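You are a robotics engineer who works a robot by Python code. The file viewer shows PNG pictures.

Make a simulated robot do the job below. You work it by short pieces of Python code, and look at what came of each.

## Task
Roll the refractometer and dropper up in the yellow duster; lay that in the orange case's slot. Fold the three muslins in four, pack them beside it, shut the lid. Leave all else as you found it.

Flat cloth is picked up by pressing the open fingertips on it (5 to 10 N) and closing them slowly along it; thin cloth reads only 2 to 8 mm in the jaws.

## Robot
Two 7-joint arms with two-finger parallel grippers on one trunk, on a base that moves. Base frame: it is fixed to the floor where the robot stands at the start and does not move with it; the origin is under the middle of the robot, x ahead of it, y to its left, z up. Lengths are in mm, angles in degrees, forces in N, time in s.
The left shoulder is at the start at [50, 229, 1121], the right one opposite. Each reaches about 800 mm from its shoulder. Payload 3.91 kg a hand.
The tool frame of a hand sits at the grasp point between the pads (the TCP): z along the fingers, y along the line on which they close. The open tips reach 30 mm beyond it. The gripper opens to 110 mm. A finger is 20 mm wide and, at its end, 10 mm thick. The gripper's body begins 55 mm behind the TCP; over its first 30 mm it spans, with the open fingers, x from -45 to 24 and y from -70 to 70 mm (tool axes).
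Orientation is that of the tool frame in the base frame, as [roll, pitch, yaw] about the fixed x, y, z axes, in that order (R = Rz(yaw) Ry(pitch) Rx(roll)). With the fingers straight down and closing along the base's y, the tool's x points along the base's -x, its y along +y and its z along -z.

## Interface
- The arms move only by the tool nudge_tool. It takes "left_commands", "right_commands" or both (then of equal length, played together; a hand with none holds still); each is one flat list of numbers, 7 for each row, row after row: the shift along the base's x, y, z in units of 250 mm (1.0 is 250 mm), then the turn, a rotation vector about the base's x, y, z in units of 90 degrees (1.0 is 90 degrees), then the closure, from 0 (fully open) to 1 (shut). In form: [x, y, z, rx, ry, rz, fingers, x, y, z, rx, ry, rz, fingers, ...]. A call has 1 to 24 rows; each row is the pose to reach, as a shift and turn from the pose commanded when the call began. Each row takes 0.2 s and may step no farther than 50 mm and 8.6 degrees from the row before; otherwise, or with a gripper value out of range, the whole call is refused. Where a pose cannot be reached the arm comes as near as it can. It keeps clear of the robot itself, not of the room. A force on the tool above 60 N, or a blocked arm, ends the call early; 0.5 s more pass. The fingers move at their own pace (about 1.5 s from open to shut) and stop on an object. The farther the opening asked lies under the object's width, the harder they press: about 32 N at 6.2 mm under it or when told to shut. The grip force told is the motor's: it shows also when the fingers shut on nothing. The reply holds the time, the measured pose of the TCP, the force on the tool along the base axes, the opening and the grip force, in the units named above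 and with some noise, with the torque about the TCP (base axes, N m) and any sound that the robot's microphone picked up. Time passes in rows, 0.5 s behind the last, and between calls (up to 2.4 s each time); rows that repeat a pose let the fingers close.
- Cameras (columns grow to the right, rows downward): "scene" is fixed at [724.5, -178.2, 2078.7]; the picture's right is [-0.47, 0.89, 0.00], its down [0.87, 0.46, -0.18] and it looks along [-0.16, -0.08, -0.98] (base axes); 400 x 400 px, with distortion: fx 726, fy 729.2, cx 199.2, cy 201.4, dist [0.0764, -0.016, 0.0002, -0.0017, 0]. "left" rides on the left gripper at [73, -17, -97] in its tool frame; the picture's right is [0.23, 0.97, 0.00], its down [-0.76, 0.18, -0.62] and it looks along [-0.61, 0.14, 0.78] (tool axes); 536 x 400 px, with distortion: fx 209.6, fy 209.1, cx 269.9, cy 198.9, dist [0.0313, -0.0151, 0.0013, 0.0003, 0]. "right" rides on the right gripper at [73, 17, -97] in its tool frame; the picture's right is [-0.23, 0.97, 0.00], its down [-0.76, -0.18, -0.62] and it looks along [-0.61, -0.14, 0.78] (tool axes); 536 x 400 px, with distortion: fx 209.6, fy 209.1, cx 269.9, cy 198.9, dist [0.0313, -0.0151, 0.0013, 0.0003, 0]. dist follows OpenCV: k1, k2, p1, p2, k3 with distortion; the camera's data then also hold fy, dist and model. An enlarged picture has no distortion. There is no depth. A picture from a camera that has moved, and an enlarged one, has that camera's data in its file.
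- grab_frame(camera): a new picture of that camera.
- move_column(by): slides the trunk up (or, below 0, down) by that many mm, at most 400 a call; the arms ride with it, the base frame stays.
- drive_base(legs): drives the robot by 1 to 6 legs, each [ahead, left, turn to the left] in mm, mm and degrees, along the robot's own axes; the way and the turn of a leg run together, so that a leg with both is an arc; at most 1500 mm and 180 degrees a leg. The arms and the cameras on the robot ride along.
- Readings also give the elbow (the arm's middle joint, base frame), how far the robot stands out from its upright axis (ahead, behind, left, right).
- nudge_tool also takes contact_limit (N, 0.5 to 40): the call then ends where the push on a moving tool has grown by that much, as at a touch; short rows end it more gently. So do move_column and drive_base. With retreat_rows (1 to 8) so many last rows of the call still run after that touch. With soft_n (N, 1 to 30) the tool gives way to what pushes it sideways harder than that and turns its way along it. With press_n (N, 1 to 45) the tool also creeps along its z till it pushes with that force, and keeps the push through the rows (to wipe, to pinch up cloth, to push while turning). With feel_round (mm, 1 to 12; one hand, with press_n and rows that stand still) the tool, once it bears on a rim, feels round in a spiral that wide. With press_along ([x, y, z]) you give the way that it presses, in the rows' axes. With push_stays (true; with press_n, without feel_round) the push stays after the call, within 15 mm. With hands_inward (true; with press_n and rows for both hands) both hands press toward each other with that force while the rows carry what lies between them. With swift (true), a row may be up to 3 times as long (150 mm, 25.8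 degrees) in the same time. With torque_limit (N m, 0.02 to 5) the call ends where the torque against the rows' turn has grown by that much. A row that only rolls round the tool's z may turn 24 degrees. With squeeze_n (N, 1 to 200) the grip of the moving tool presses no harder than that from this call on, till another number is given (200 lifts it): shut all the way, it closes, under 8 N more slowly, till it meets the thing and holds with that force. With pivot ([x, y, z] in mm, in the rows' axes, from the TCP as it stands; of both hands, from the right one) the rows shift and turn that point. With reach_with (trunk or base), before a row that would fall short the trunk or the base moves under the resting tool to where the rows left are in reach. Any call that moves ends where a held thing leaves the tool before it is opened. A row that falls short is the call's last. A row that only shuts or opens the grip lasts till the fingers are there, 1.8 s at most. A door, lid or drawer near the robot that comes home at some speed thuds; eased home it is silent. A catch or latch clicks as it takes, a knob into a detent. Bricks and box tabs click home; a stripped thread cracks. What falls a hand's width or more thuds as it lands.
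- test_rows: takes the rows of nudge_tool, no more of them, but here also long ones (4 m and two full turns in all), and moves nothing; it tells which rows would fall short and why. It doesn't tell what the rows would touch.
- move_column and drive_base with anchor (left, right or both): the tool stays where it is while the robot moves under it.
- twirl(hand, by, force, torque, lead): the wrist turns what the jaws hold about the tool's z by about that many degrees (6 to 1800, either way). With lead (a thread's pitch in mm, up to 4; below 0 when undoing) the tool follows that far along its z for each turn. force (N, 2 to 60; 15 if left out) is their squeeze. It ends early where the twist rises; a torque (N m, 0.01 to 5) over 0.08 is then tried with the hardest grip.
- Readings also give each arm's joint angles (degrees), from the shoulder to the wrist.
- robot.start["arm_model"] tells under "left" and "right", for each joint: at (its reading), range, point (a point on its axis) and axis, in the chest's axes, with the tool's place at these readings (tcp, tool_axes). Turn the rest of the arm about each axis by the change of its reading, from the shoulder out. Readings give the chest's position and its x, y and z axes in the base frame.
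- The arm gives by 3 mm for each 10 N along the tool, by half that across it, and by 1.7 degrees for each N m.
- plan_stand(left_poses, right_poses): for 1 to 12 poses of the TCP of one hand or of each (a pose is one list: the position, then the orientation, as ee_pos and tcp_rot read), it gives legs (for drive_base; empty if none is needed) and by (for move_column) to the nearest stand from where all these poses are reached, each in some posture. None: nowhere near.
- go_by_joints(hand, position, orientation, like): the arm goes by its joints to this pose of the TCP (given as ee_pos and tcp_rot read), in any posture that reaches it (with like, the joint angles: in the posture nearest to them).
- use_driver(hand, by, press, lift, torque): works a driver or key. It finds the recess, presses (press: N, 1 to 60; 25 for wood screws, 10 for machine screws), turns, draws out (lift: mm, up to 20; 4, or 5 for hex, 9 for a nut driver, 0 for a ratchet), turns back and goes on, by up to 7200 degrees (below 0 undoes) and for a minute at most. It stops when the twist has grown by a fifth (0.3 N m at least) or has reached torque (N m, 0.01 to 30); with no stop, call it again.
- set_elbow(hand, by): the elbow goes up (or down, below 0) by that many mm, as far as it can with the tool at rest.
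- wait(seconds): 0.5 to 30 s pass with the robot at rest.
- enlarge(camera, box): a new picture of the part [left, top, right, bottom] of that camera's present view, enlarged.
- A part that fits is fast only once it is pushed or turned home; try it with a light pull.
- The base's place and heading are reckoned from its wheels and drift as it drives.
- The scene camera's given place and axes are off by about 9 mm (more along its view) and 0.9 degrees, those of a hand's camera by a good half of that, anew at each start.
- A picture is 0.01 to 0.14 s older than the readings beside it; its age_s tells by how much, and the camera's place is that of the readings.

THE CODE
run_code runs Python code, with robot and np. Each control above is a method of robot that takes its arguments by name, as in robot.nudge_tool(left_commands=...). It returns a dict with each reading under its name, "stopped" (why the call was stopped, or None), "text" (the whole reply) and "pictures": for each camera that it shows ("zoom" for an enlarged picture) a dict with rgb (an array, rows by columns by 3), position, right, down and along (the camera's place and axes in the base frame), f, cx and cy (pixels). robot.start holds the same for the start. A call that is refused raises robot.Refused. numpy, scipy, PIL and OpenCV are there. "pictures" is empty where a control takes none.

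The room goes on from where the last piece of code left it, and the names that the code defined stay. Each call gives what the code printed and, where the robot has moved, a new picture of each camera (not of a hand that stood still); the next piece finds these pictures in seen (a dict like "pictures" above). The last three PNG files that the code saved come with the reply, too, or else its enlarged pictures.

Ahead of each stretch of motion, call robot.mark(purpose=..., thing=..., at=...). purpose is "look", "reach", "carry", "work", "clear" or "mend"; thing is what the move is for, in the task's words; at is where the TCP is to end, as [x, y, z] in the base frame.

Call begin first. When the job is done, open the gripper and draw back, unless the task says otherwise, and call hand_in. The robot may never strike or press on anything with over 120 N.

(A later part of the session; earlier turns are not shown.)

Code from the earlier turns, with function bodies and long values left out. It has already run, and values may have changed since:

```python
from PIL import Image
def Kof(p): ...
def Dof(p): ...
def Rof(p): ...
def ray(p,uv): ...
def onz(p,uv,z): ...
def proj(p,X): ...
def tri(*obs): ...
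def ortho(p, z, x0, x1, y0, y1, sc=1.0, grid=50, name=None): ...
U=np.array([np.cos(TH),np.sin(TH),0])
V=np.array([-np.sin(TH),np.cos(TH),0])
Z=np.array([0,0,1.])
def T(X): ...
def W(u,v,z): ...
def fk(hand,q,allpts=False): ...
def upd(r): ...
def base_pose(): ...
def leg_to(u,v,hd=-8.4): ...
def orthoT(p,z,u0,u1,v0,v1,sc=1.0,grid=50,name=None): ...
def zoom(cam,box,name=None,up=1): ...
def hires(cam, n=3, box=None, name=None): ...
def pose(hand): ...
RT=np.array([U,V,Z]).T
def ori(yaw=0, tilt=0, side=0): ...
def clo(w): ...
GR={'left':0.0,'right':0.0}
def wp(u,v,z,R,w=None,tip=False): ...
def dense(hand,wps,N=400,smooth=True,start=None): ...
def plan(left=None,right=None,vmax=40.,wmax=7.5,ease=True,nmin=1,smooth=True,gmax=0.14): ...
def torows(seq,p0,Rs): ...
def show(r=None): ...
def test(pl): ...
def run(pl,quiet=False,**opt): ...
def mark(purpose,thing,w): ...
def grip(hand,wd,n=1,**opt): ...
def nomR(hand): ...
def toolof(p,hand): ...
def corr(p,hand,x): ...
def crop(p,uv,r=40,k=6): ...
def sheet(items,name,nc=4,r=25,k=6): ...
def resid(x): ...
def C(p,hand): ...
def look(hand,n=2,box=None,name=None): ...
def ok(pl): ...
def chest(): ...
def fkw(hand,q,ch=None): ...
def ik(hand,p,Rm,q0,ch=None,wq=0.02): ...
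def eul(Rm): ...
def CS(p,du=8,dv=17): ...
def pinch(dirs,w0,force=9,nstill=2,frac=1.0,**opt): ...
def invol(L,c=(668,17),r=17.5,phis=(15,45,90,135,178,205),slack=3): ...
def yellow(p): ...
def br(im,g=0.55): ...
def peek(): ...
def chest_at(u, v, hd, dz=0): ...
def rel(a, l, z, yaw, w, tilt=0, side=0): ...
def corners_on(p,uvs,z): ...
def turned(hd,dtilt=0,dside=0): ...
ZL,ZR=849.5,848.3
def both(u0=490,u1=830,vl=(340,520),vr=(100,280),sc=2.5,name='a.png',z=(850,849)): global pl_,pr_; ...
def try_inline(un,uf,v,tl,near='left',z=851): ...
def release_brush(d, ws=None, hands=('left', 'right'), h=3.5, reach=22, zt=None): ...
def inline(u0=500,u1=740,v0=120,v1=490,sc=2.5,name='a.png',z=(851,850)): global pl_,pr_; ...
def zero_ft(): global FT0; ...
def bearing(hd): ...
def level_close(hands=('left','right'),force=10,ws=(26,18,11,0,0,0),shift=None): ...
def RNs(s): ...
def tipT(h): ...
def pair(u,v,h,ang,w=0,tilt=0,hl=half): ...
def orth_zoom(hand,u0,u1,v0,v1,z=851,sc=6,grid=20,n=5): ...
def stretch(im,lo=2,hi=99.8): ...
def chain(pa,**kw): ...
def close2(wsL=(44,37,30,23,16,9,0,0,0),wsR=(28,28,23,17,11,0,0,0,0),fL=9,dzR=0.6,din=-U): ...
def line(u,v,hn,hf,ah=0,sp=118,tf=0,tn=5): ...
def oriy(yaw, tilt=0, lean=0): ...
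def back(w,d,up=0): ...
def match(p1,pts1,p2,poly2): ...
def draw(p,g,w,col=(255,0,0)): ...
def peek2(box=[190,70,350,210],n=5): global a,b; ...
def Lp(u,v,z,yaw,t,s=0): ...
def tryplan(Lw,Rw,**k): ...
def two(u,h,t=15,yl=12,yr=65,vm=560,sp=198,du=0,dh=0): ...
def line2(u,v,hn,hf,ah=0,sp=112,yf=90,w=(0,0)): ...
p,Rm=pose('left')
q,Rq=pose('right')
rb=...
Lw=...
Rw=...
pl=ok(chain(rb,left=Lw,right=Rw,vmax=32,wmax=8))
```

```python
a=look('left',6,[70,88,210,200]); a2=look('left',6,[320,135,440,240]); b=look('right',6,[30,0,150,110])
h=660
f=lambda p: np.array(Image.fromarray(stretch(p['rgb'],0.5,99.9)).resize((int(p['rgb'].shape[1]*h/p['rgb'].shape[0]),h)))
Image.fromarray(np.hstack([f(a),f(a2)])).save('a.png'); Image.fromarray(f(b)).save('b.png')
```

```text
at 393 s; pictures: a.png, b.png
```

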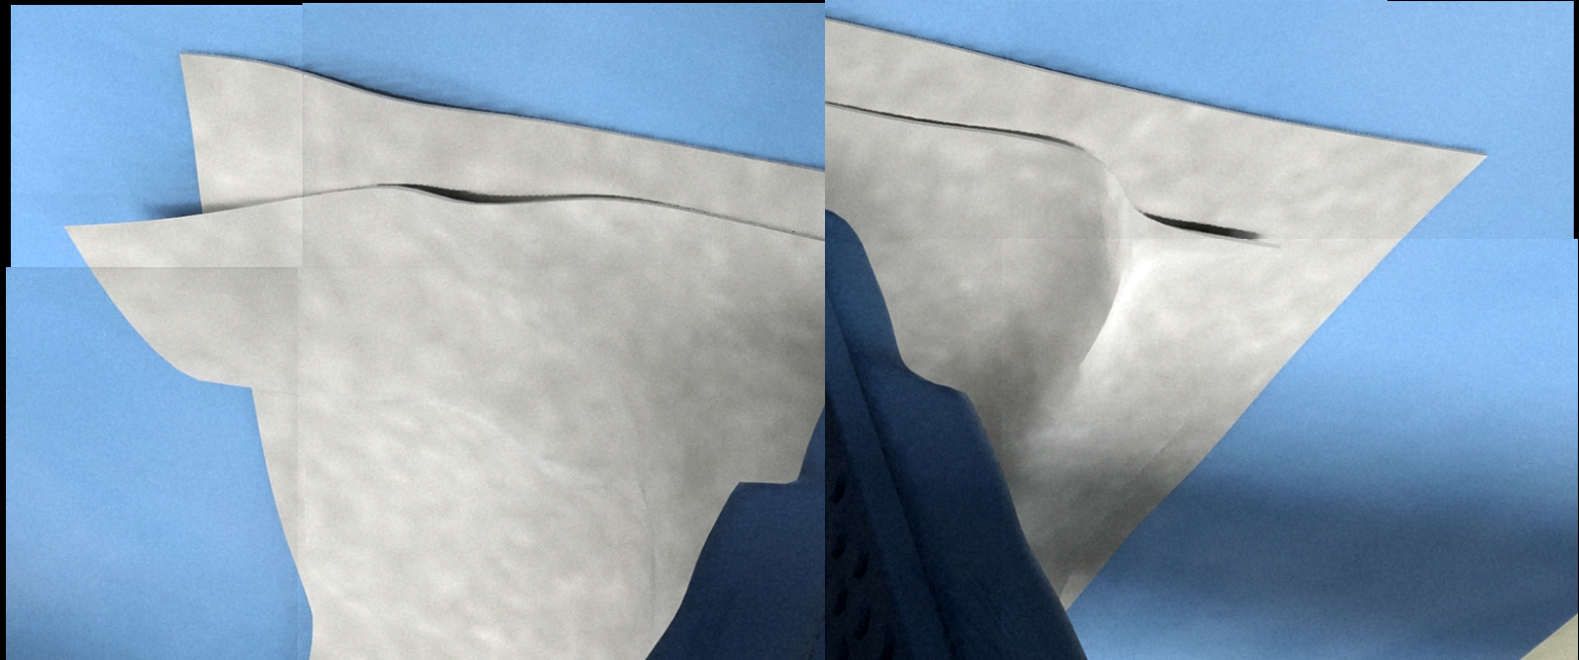

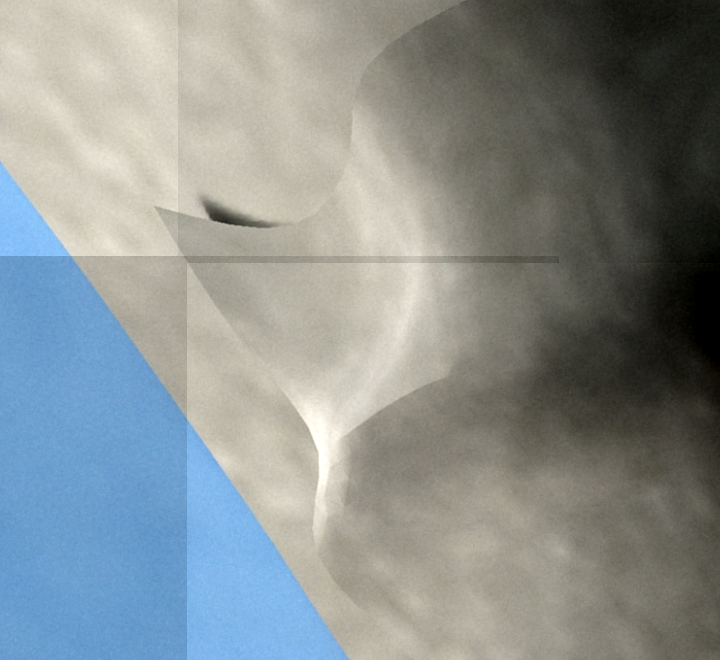

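```python
zero_ft()
Lw=[wp(652,579,ZL+12,ori(-1,5),53,True),wp(652,579,848.6,ori(-1,5),53,True)]
Rw=[wp(775,581,ZR+14,ori(-90),30,True),wp(775,581,848.3,ori(-90),30,True)]
pl=ok(plan(left=Lw,right=Rw,vmax=14))
mark('reach','third muslin (second fold)',Lw[-1]); r=run(pl)
print(bearing('left')[:2],bearing('right')[:2]); peek2()
```

```text
L tcp [650.  579.8 880.9] tip [652.6 579.7 851. ] z [0.09, -0.0, -1.0] y [0.02, 1.0, -0.0] F [-0.7  0.3  7.4] w 51.3 gf 0.3 q [93, 32, -103, 121, -99, 79, -92] elb [ 605.9  873.8 1128.9]
R tcp [774.7 581.2 879.3] tip [774.8 581.2 849.3] z [0.0, -0.0, -1.0] y [1.0, 0.0, 0.0] F [-0.1  0.1  1.4] w 29.4 gf 0.0 q [85, -5, -93, 63, -94, 86, -22] elb [ 643.3  311.3 1093. ]
t 394.6 chest [ 286.3  493.  1120.9] stopped None
left joints allow a turn about the tool's z of: [80.0, -270.0]
right joints allow a turn about the tool's z of: [190.0, -150.0]
(np.float64(7.1000000000000005), np.float64(15.391253012093884)) (np.float64(1.0999999999999999), np.float64(15.816622648363946))
at 395 s; pictures: scene, right, left, a.png
```

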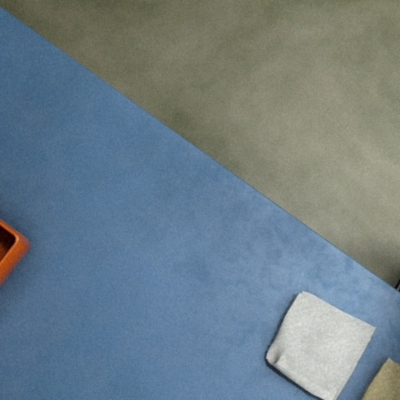

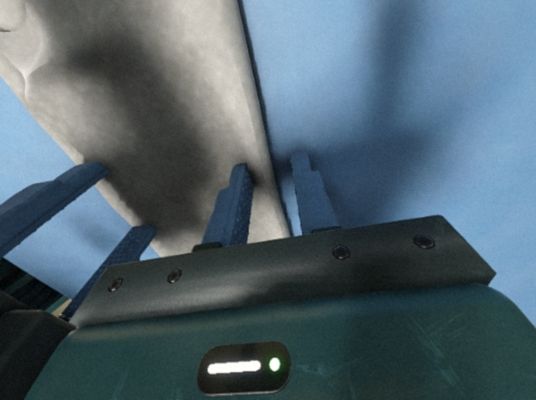

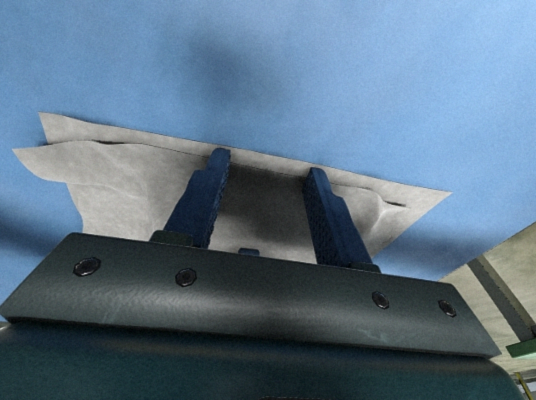

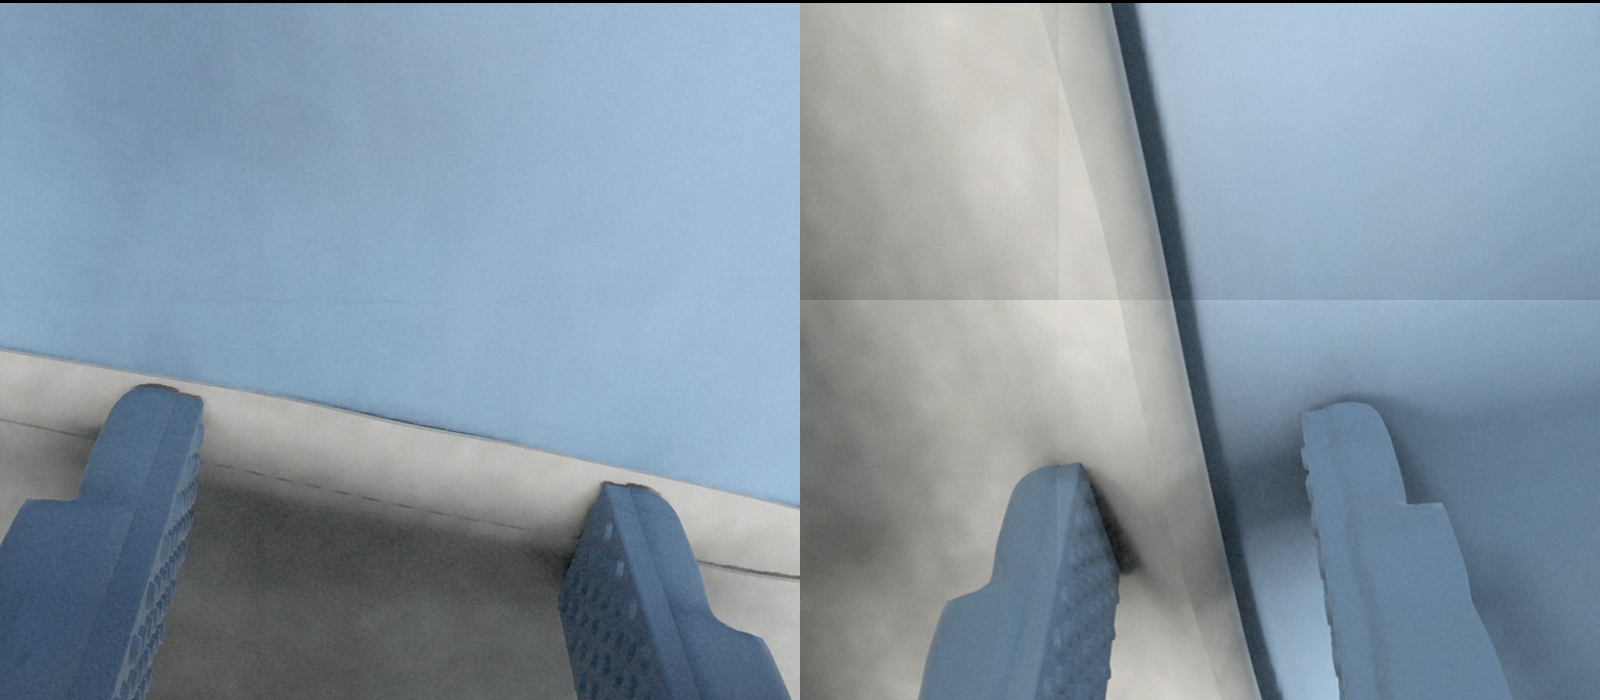

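```python
r=close2(wsR=(29,29,23,17,11,0,0,0,0),dzR=0.5); peek2()
```

```text
L tcp [650.1 579.3 881.1] tip [652.6 579.2 851.2] z [0.08, -0.0, -1.0] y [0.01, 1.0, -0.0] F [0.3 0.7 7.4] w 3.3 gf 20.6 q [93, 32, -103, 121, -99, 79, -92] elb [ 606.9  872.9 1129. ]
R tcp [761.6 581.1 879. ] tip [761.6 581.1 849. ] z [0.0, -0.0, -1.0] y [1.0, -0.0, 0.0] F [ 0.7 -0.1  2.9] w 2.1 gf 5.7 q [85, -4, -93, 67, -94, 86, -19] elb [ 644.3  305.3 1092.2]
t 397.6 chest [ 286.3  493.  1120.7] stopped None
left_mean force: [0.41, 0.51, 7.52]
right_mean force: [0.7, -0.01, 2.82]
left joints allow a turn about the tool's z of: [80.0, -270.0]
right joints allow a turn about the tool's z of: [190.0, -150.0]
at 398 s; pictures: scene, right, left, a.png
```

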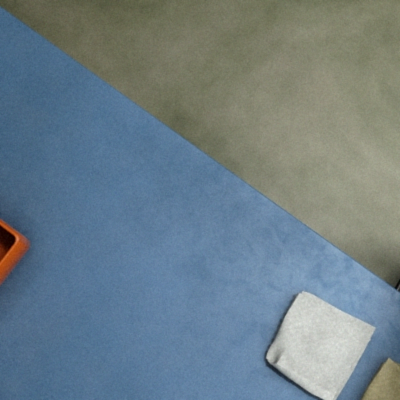

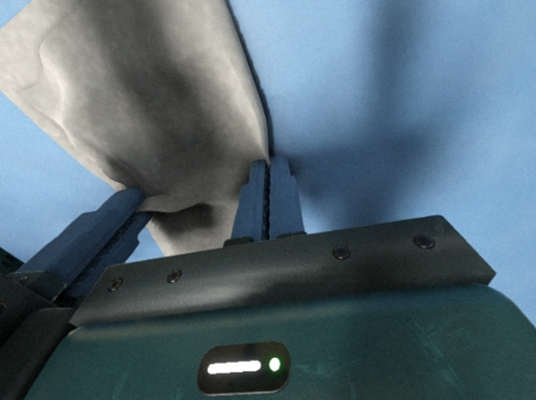

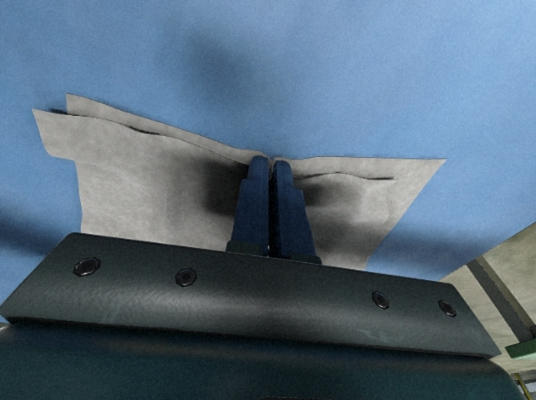

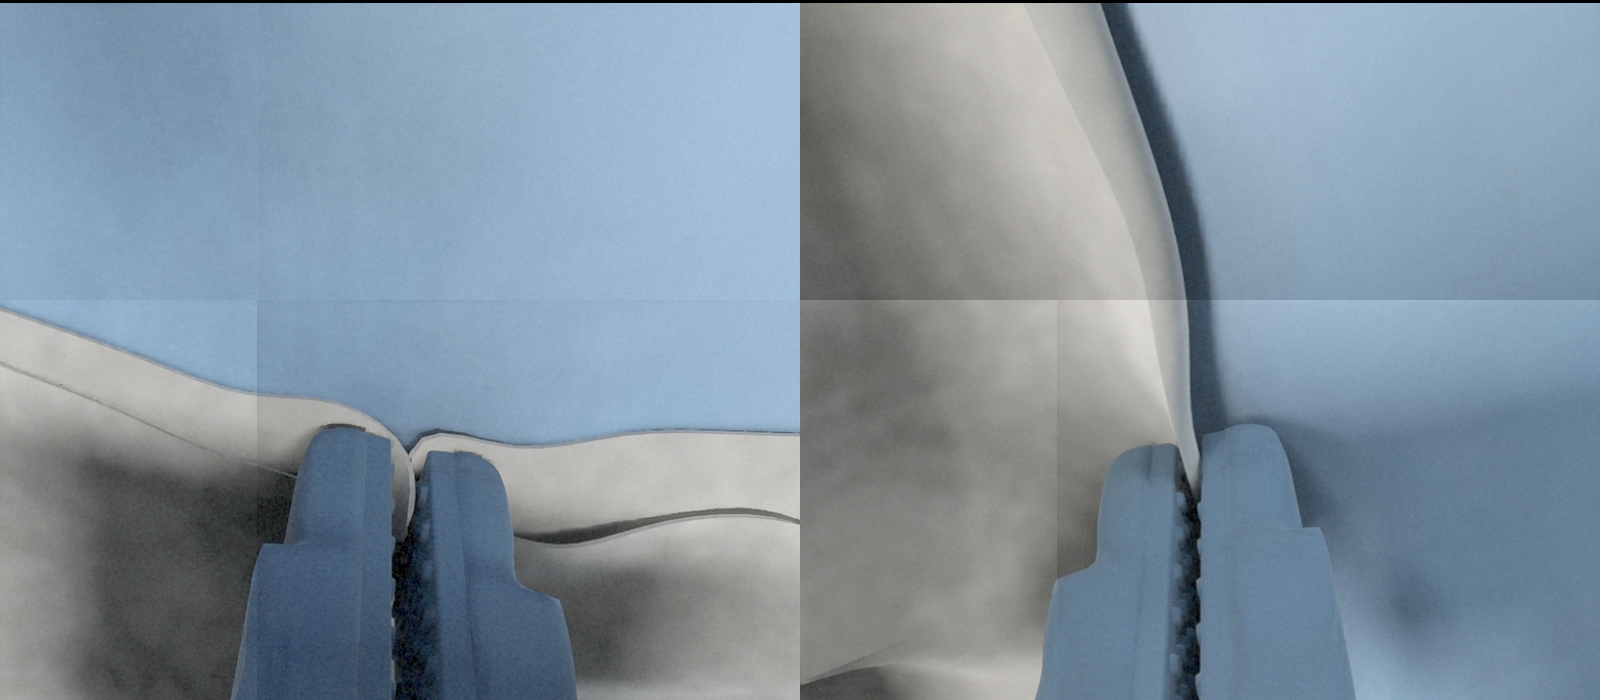

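```python
def line(u,v,hn,hf,ah=0,sp=111.5,tf=0,tn=5):
    return (wp(u,v,ZL+hn,ori(-1,tn),0,True),wp(u+sp,v+2-ah,ZR+hf,ori(-90,tf),0,True))
Pa=[line(652.6,579,25,28,sp=109.5),line(650,581,92,108,sp=111),line(640,592,134,155),line(630,608,134,155)]
Pb=[line(630,608-d,hn,hf,ah) for d,hn,hf,ah in[(26,115,138,4),(54,96,117,8),(85,67,85,11),(115,37,49,15),(143,16,21,18),(172,9,12,18)]]
pa=plan(left=[p[0] for p in Pa],right=[p[1] for p in Pa],vmax=28)
ok(chain(pa,left=[p[0] for p in Pb],right=[p[1] for p in Pb],vmax=26))
mark('work','third muslin (second fold)',Pa[-1][0]); r=run(pa)
peek2([130,0,400,240],3)
```

```text
L tcp [ 627.3  608.4 1010. ] tip [629.9 608.5 980.1] z [0.09, 0.0, -1.0] y [0.02, 1.0, 0.01] F [ 0.3 -0.2  0.4] w 3.3 gf 19.7 q [106, 40, -91, 127, -79, 90, -94] elb [ 574.9  905.8 1191.9]
R tcp [ 741.7  610.3 1033.1] tip [ 741.5  610.1 1003.1] z [-0.01, -0.01, -1.0] y [1.0, 0.0, -0.01] F [-0.5 -0.1  0.4] w 2.1 gf 5.4 q [100, -9, -83, 62, -84, 100, -17] elb [ 635.9  334.4 1174.1]
t 399.7 chest [ 286.7  493.1 1121.1] stopped None
left joints allow a turn about the tool's z of: [80.0, -270.0]
right joints allow a turn about the tool's z of: [190.0, -90.0]
at 401 s; pictures: scene, right, left, a.png
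```

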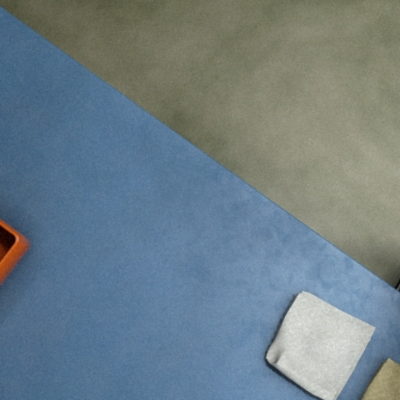

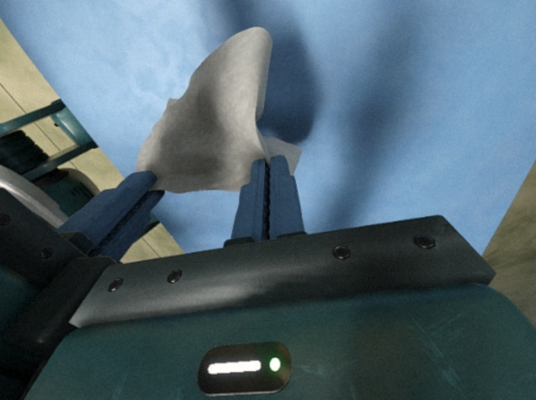

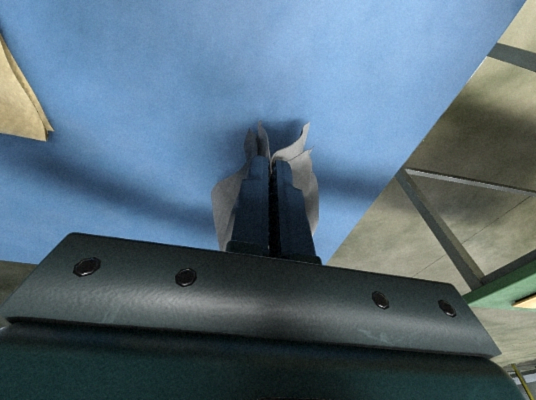

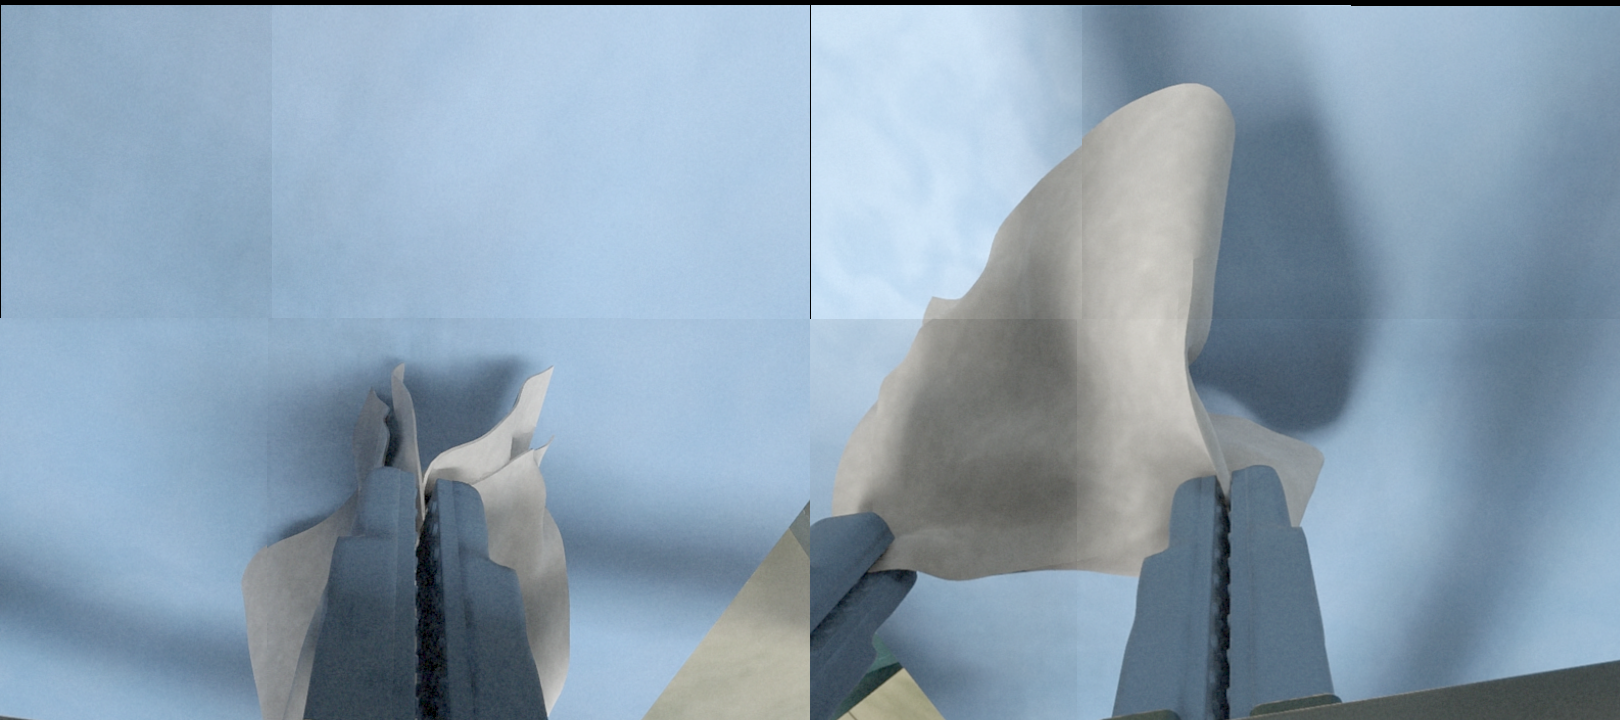

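```python
for nm,px in(('plus',(385,84)),('minus',(513,457)),('minus2',(410,415))):
    o,d=ray(b,px); tip=pose('right')[0]+25*pose('right')[1][:,2]
    for s in range(210,300,15):
        X=o+d/np.linalg.norm(d)*s; print(nm,T(X),round(np.linalg.norm(X-tip)),np.round(proj(a,X)[0]))
```

```text
plus [749.7 689.7 923.5] 116 [544. 687.]
plus [749.  690.1 908.5] 128 [541. 660.]
plus [748.3 690.4 893.5] 140 [538. 635.]
plus [747.7 690.7 878.5] 153 [536. 611.]
plus [747.  691.  863.5] 166 [533. 589.]
plus [746.3 691.4 848.6] 179 [531. 569.]
minus [766.7 589.8 946.3] 70 [304. 724.]
minus [767.3 582.9 932.9] 84 [293. 696.]
minus [767.8 576.1 919.6] 98 [282. 670.]
minus [768.4 569.3 906.2] 113 [271. 646.]
minus [768.9 562.5 892.9] 128 [262. 623.]
minus [769.5 555.7 879.5] 142 [253. 602.]
minus2 [736.8 608.  939.2] 69 [360. 671.]
minus2 [735.2 602.5 925.3] 83 [350. 640.]
minus2 [733.6 597.  911.4] 98 [340. 611.]
minus2 [732.1 591.5 897.6] 112 [331. 583.]
minus2 [730.5 586.  883.7] 127 [323. 557.]
minus2 [728.9 580.5 869.8] 142 [315. 532.]
at 401 s; pictures: none, as the robot has not moved
```

```python
Pb=[line(630,v,hn,hf,ah) for v,hn,hf,ah in[(646,130,151,0),(630,115,136,2),(590,102,125,6),(550,79,101,10),(510,50,66,14),(472,22,30,17),(438,9,12,18)]]
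pl=ok(plan(left=[p[0] for p in Pb],right=[p[1] for p in Pb],vmax=23))
mark('work','third muslin (second fold)',Pb[-1][0]); r=run(pl)
inline(590,800,360,620,sc=2.5)
```

```text
L tcp [627.1 437.4 888.8] tip [629.6 437.4 858.9] z [0.08, 0.0, -1.0] y [0.02, 1.0, 0.0] F [-0.   0.1  2. ] w 3.3 gf 20.8 q [93, 5, -100, 106, -95, 80, -80] elb [ 645.1  731.  1134. ]
R tcp [741.  421.9 889.6] tip [741.1 422.  859.6] z [0.0, 0.01, -1.0] y [1.0, -0.0, 0.0] F [-0.4  0.4  0.6] w 2.1 gf 5.5 q [86, 27, -92, 97, -94, 86, -19] elb [ 623.7  144.5 1098. ]
t 405.0 chest [ 286.6  493.1 1120.5] stopped None
left joints allow a turn about the tool's z of: [90.0, -250.0]
right joints allow a turn about the tool's z of: [190.0, -150.0]
at 405 s; pictures: scene, right, left, a.png
```

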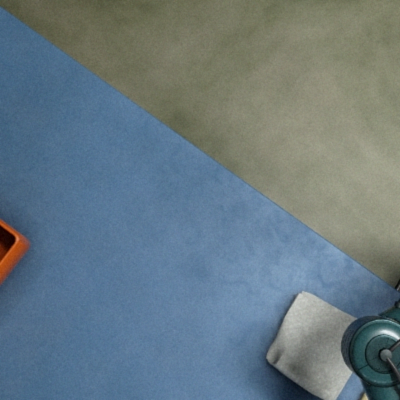

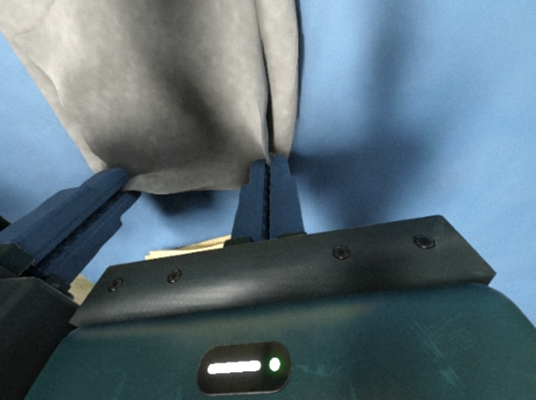

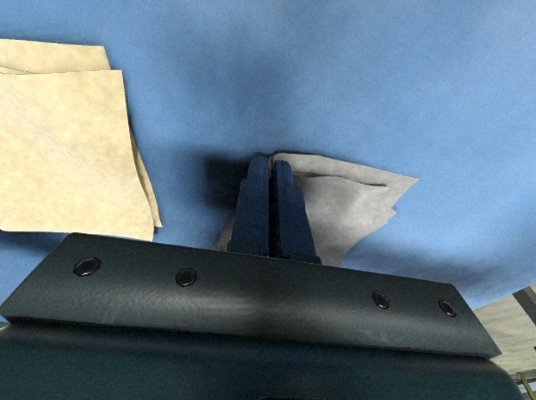

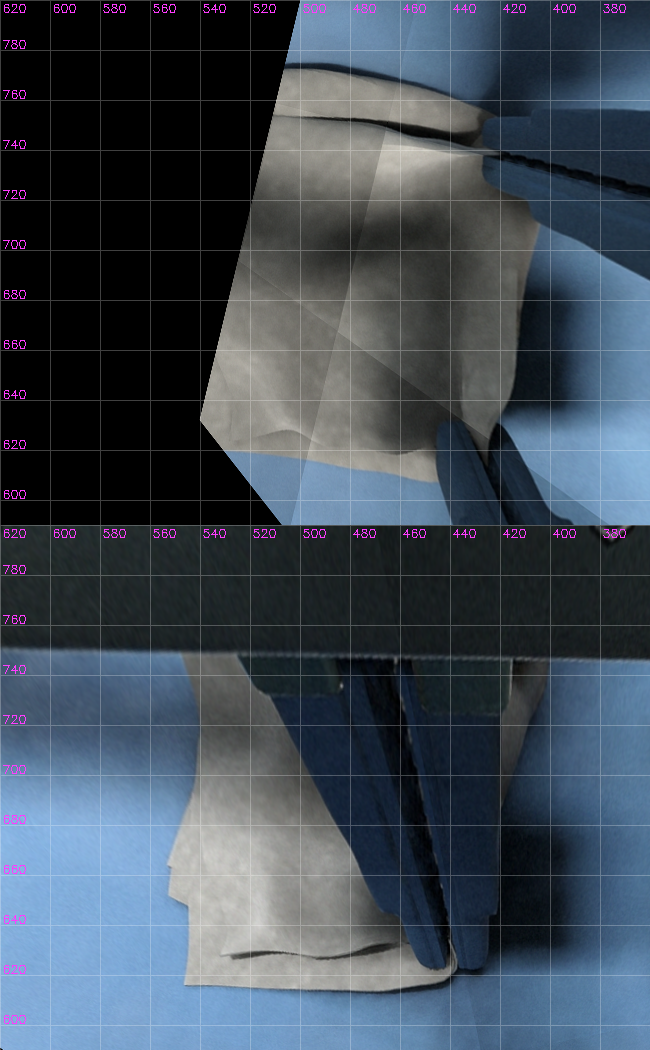

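```python
rb=release_brush((0,-1),hands=('left',),h=5.5,reach=22)
pl=ok(chain(rb,left=[wp(628,408,ZL+35,ori(-1,5),22,True),wp(622,435,ZL+70,ori(-1,3),26,True)],vmax=25))
mark('clear','third muslin',pl['left'][-1][0]); r=run(pl)
a=look('left',4,[190,40,470,260]); Image.fromarray(br(a['rgb'])).save('b.png')
b=look('right',2,[0,0,536,260])
Image.fromarray(np.hstack([orthoT(a,853,590,820,380,600,3,20),orthoT(b,853,590,820,380,600,3,20)])).save('a.png')
```

```text
L tcp [620.  435.5 949.5] tip [621.8 435.5 919.5] z [0.06, -0.0, -1.0] y [0.02, 1.0, -0.0] F [-0.  -0.4  0.2] w 26.4 gf 0.1 q [98, 6, -93, 107, -87, 86, -80] elb [ 642.5  734.8 1160.9]
R tcp [740.9 421.8 889.6] tip [741.  421.9 859.6] z [0.0, 0.01, -1.0] y [1.0, -0.0, 0.0] F [-0.1  0.3  0.4] w 2.1 gf 6.0 q [86, 27, -92, 97, -94, 86, -19] elb [ 623.7  144.5 1098. ]
t 407.4 chest [ 286.7  493.1 1120.5] stopped None
left joints allow a turn about the tool's z of: [90.0, -110.0]
at 407 s; pictures: scene, left, b.png, a.png
```

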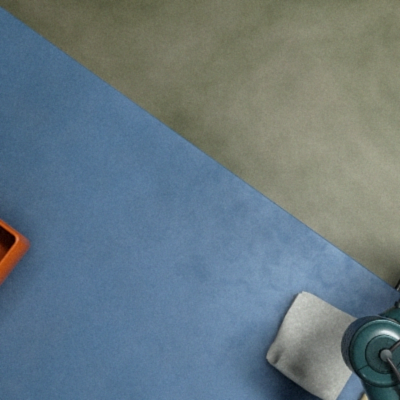

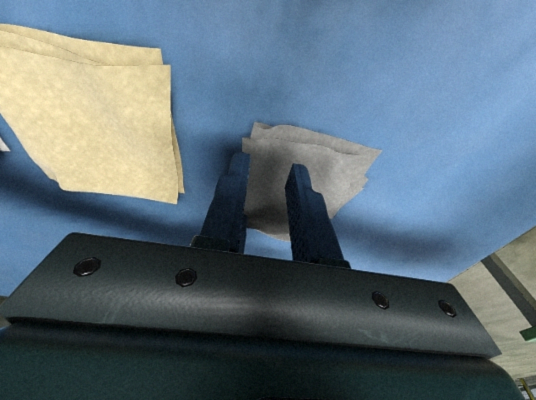

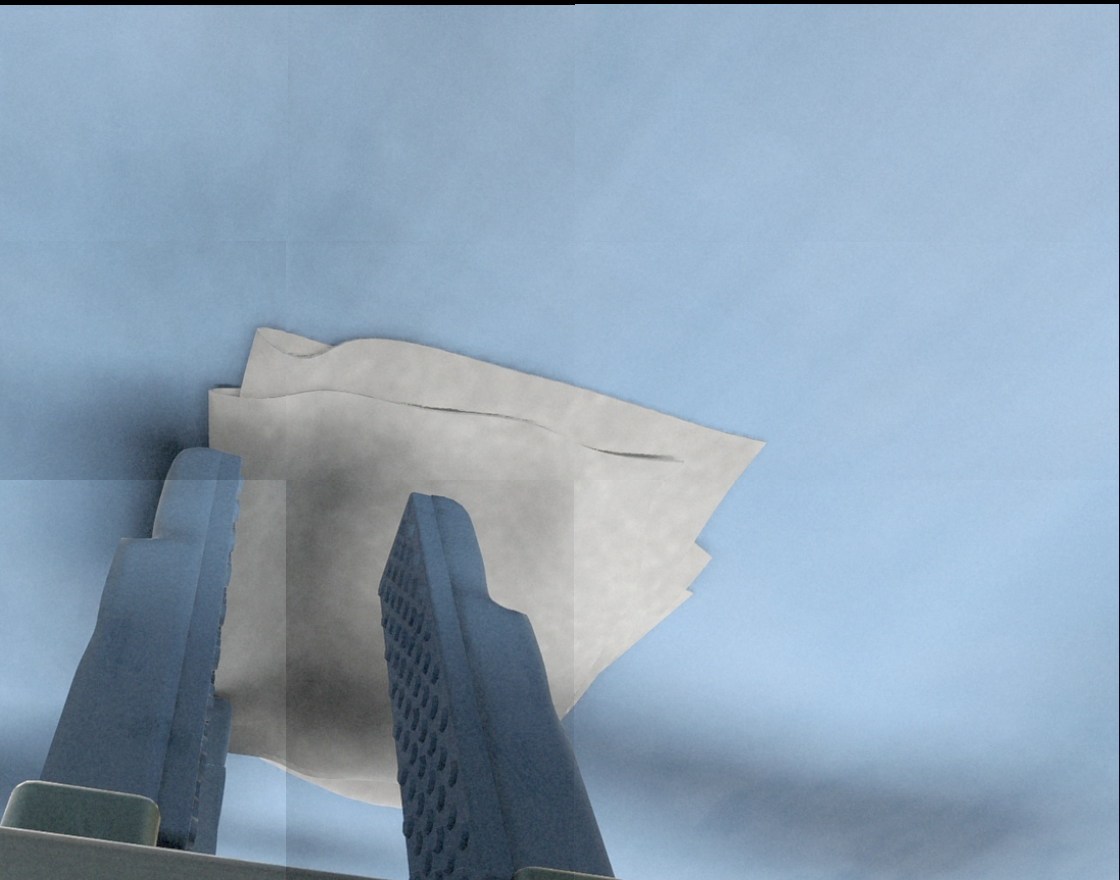

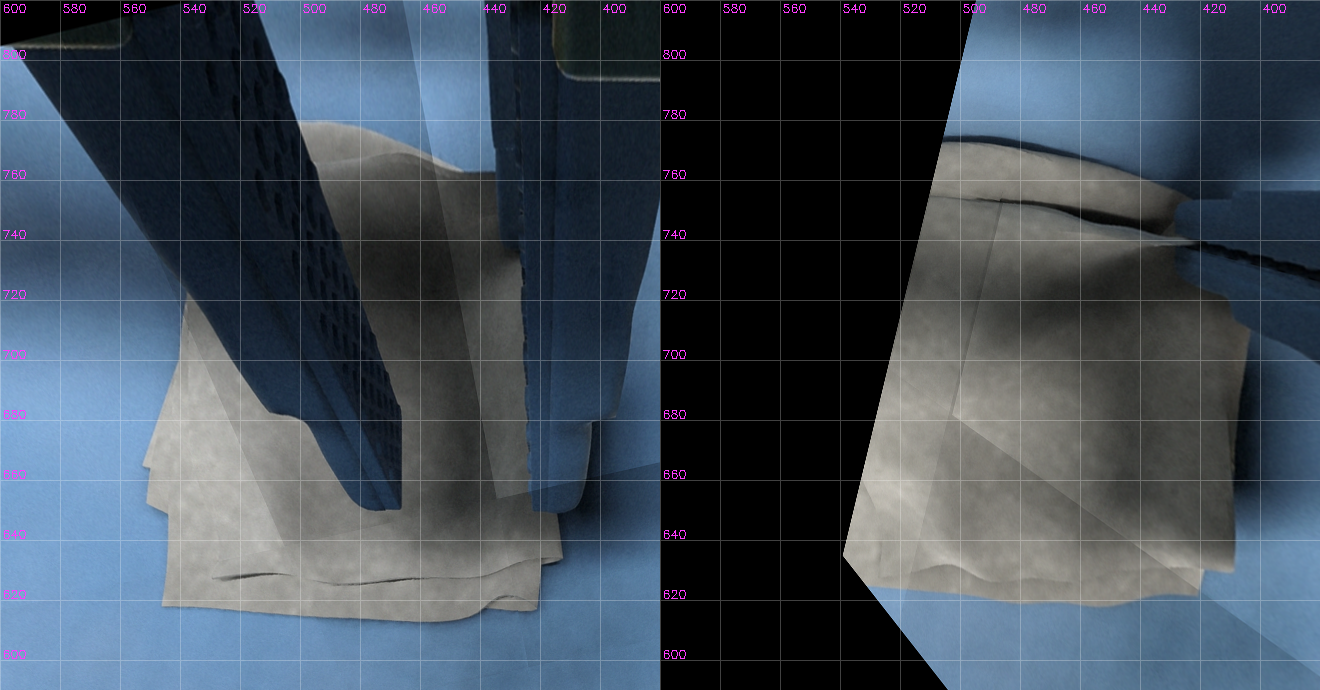

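```python
p,Rm=pose('right'); pL,RL_=pose('left')
ra={'right':[(p+U*4+Z*1,Rm,clo(10)),(p+U*8+Z*3,Rm,clo(20)),(p+U*10+Z*10,Rm,clo(22))],'left':[(pL,RL_,GR['left'])]*3}
pl=ok(chain(ra,left=[wp(615,480,ZL+75,ori(-1,3),26,True),wp(612,535,ZL+75,ori(-1,3),26,True)],right=[wp(751,450,ZR+38,ori(-90),22,True),wp(748,512,ZR+32,ori(-90),22,True)],vmax=25))
mark('mend','third muslin (square the fold)',pl['right'][-1][0]); r=run(pl)
a=look('left',3,[100,40,400,260]); b=look('right',3,[60,0,400,260]); Image.fromarray(br(b['rgb'])).save('b.png')
Image.fromarray(np.hstack([orthoT(a,853,590,820,380,600,3,20),orthoT(b,855,590,820,380,600,3,20)])).save('a.png')
```

```text
L tcp [610.9 535.1 953.6] tip [612.5 535.2 923.6] z [0.05, 0.0, -1.0] y [0.02, 1.0, 0.0] F [0.1 0.  0.4] w 26.4 gf 0.0 q [98, 24, -94, 123, -87, 86, -83] elb [ 623.   832.8 1164.1]
R tcp [748.2 511.7 910.1] tip [748.2 511.7 880.1] z [0.0, 0.0, -1.0] y [1.0, 0.0, 0.0] F [0.1 0.3 0.3] w 22.5 gf 0.0 q [87, 11, -91, 84, -92, 88, -16] elb [ 645.9  227.8 1109.8]
t 409.5 chest [ 286.6  493.1 1124.7] stopped None
left joints allow a turn about the tool's z of: [80.0, -310.0]
right joints allow a turn about the tool's z of: [190.0, -150.0]
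at 409 s; pictures: scene, right, left, b.png, a.png
```

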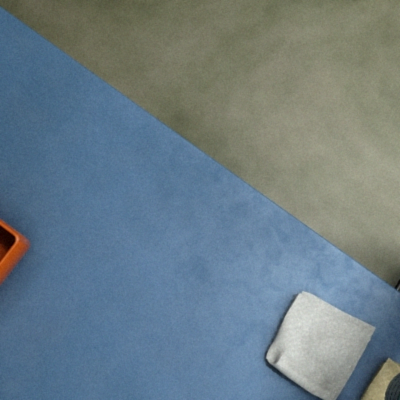

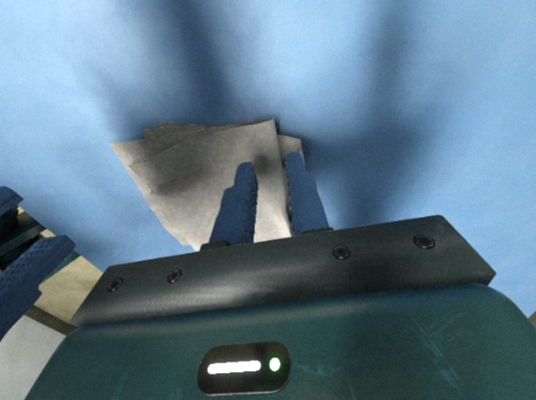

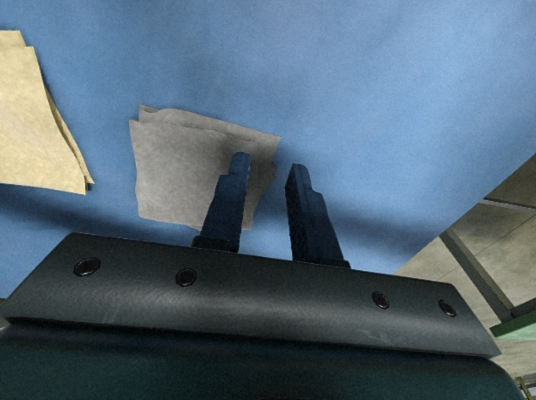

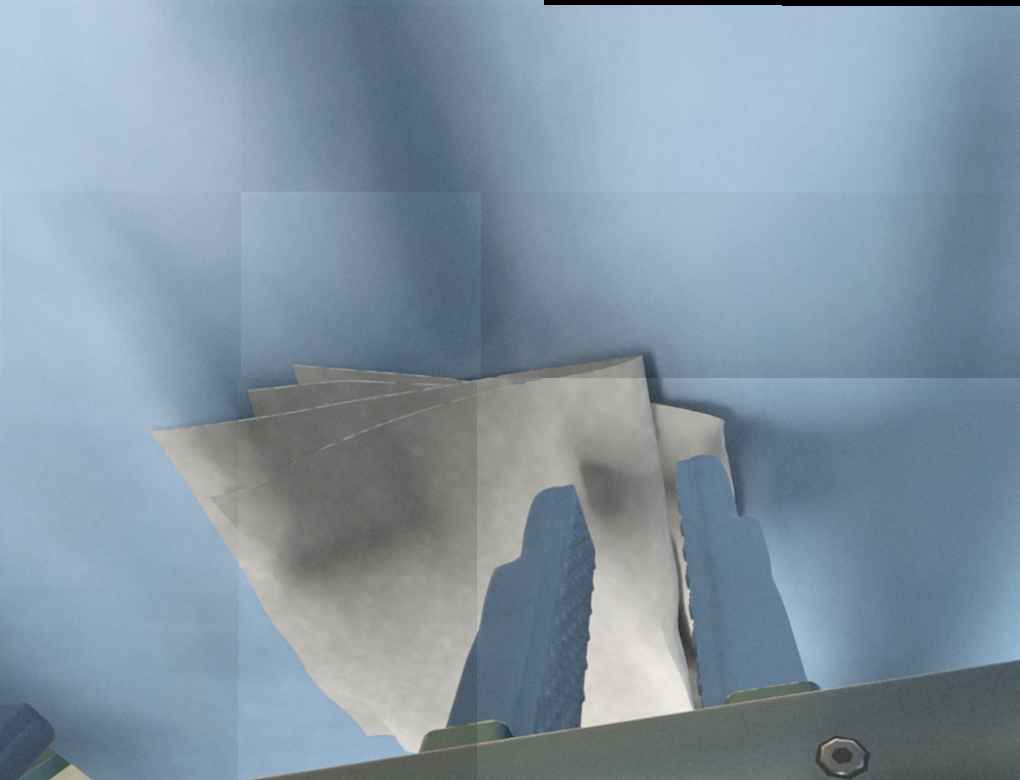

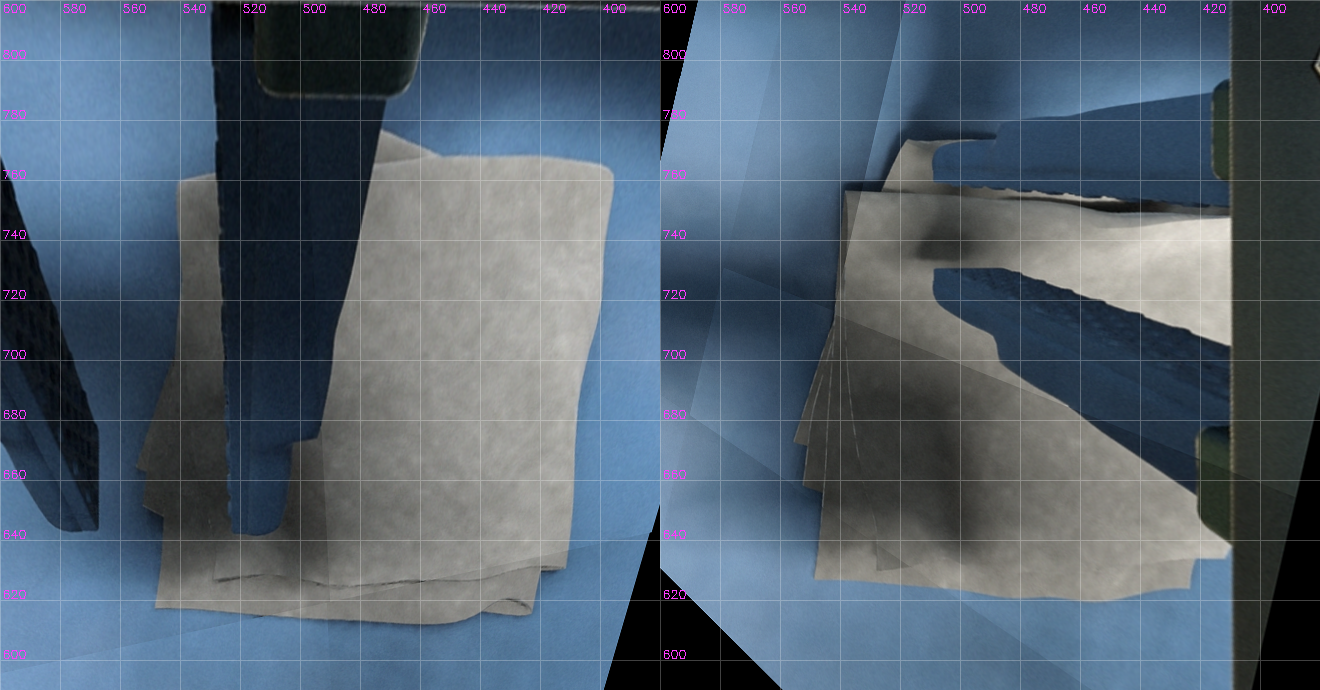

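```python
g=wp(748,519,853,ori(-90),22,True)
pa=plan(right=[wp(748,517,866,ori(-90),22,True),g],vmax=12)
pa['right']+=[(g[0]+U*(22.5-max(w,3))/2,g[1],clo(w)) for w in(16,10,0,0,0)]
mark('mend','third muslin (square the fold)',g); r=run(ok(pa))
b=look('right',5,[170,90,340,230]); Image.fromarray(br(b['rgb'])).save('b.png')
```

```text
L tcp [610.9 534.5 953.8] tip [612.4 534.6 923.8] z [0.05, 0.0, -1.0] y [0.02, 1.0, 0.01] F [-0.1 -0.2  0.1] w 26.4 gf 0.1 q [98, 24, -94, 123, -87, 86, -83] elb [ 623.   832.8 1164.1]
R tcp [758.3 518.9 882.9] tip [758.2 518.9 852.9] z [-0.01, -0.0, -1.0] y [1.0, -0.01, -0.01] F [ 0.  -0.2  0.4] w 0.0 gf 4.4 q [85, 8, -93, 79, -94, 86, -18] elb [ 646.6  242.  1097.1]
t 411.3 chest [ 286.6  492.9 1124.7] stopped None
left_mean force: [-0.16, -0.13, 0.14]
right_mean force: [0.14, -0.12, 0.28]
right joints allow a turn about the tool's z of: [190.0, -150.0]
at 411 s; pictures: scene, right, b.png
```

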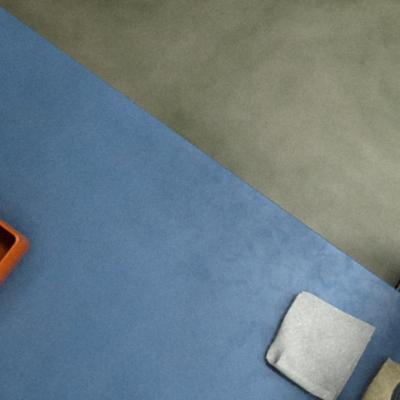

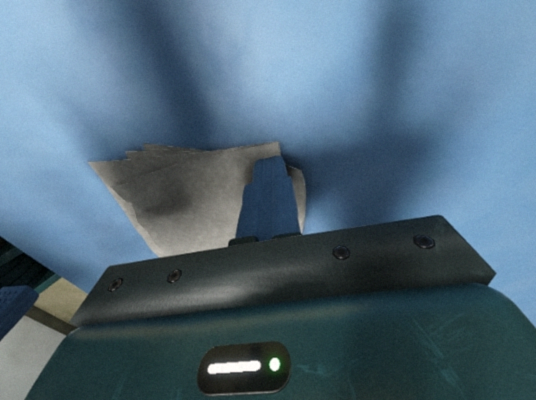

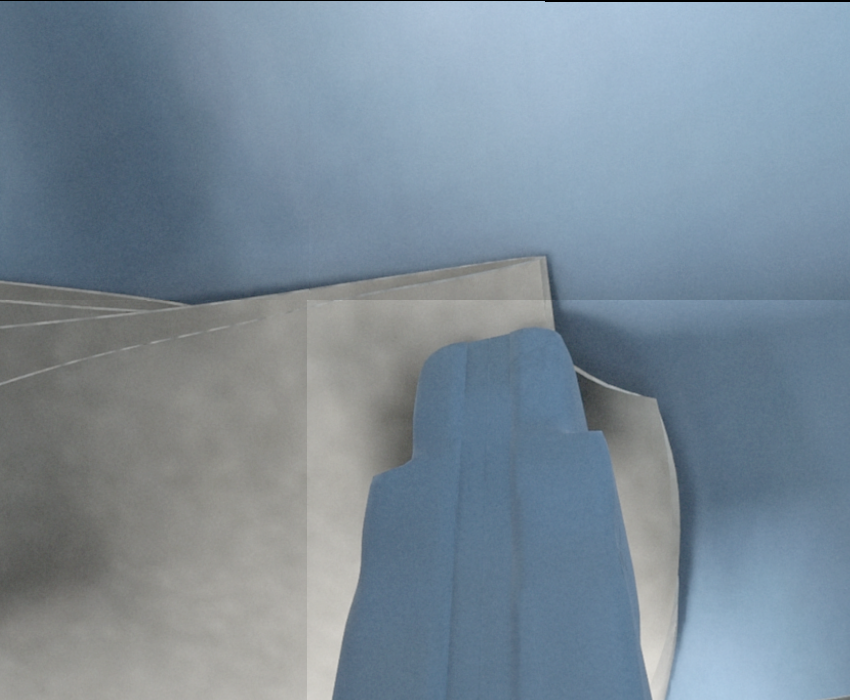

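```python
a=look('left',4,[110,80,310,245]); b=look('right',4,[60,110,340,262])
Image.fromarray(np.hstack([stretch(orthoT(a,852,590,820,380,600,3,20),1,99.5),stretch(orthoT(b,852,590,820,380,600,3,20),1,99.5)])).save('a.png')
```

```text
at 411 s; pictures: a.png
```

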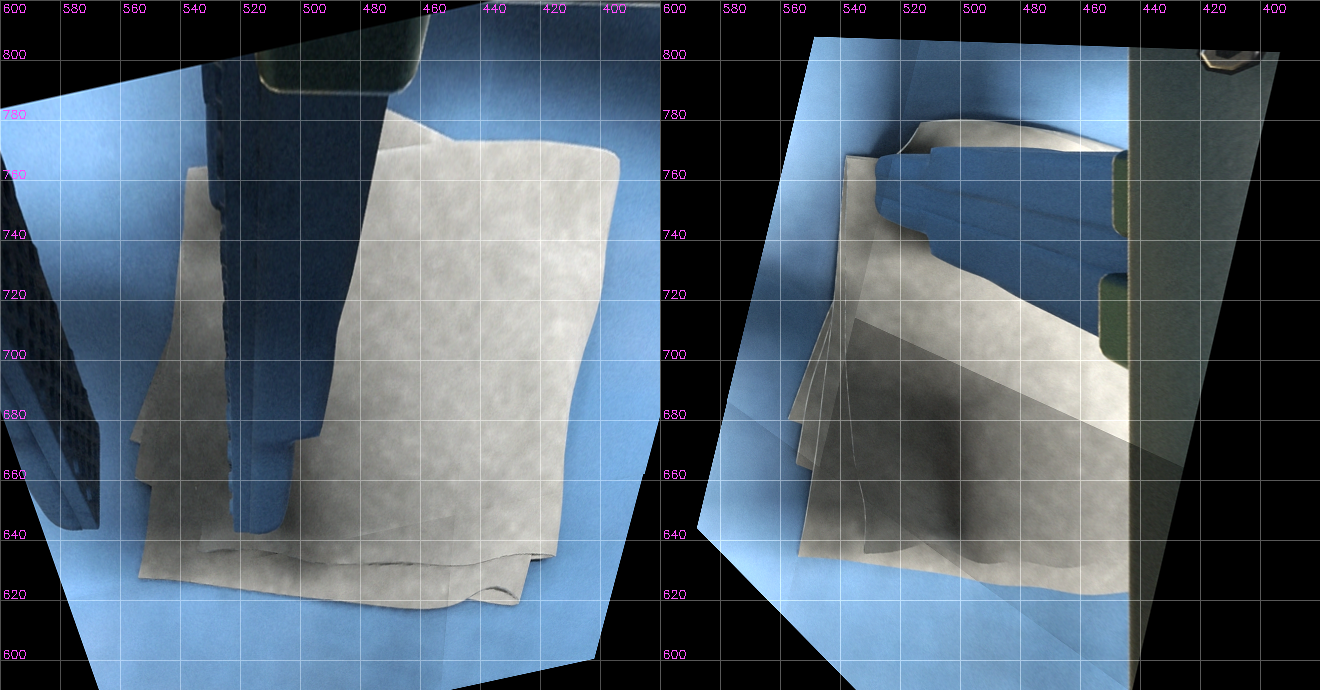

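```python
zero_ft()
RG=oriy(-110,0,-1.0); print(np.round(RT.T@RG,3))
g=wp(763.7,532.5,848.4,RG,26,True)
pa=plan(right=[wp(758,521,864,ori(-93),4,True),wp(762,530,868,ori(-106),24,True),wp(763.7,532.5,860,RG,26,True),g],vmax=12,gmax=0.09)
mark('mend','third muslin (square the fold)',g); r=run(ok(pa)); print(bearing('right')[:2])
b=look('right',5,[170,90,340,230]); Image.fromarray(br(b['rgb'])).save('b.png')
```

```text
[[ 0.3  0.9 -0. ]
 [ 0.9 -0.3  0. ]
 [ 0.  -0.  -1. ]]
L tcp [610.8 534.5 954. ] tip [612.3 534.6 924. ] z [0.05, 0.0, -1.0] y [0.02, 1.0, 0.01] F [-0.2 -0.1  0.4] w 26.4 gf 0.0 q [98, 24, -94, 123, -87, 86, -83] elb [ 623.   832.8 1164.1]
R tcp [764.4 532.7 880.1] tip [763.9 532.8 850.1] z [-0.02, 0.0, -1.0] y [0.94, -0.34, -0.02] F [0.4 0.2 2.3] w 25.5 gf 0.1 q [84, 5, -92, 75, -94, 86, 0] elb [ 646.4  257.2 1092.8]
t 412.9 chest [ 286.3  492.8 1124.8] stopped None
right joints allow a turn about the tool's z of: [170.0, -170.0]
(np.float64(1.9), np.float64(-10.733968986591261))
at 413 s; pictures: scene, right, b.png
```

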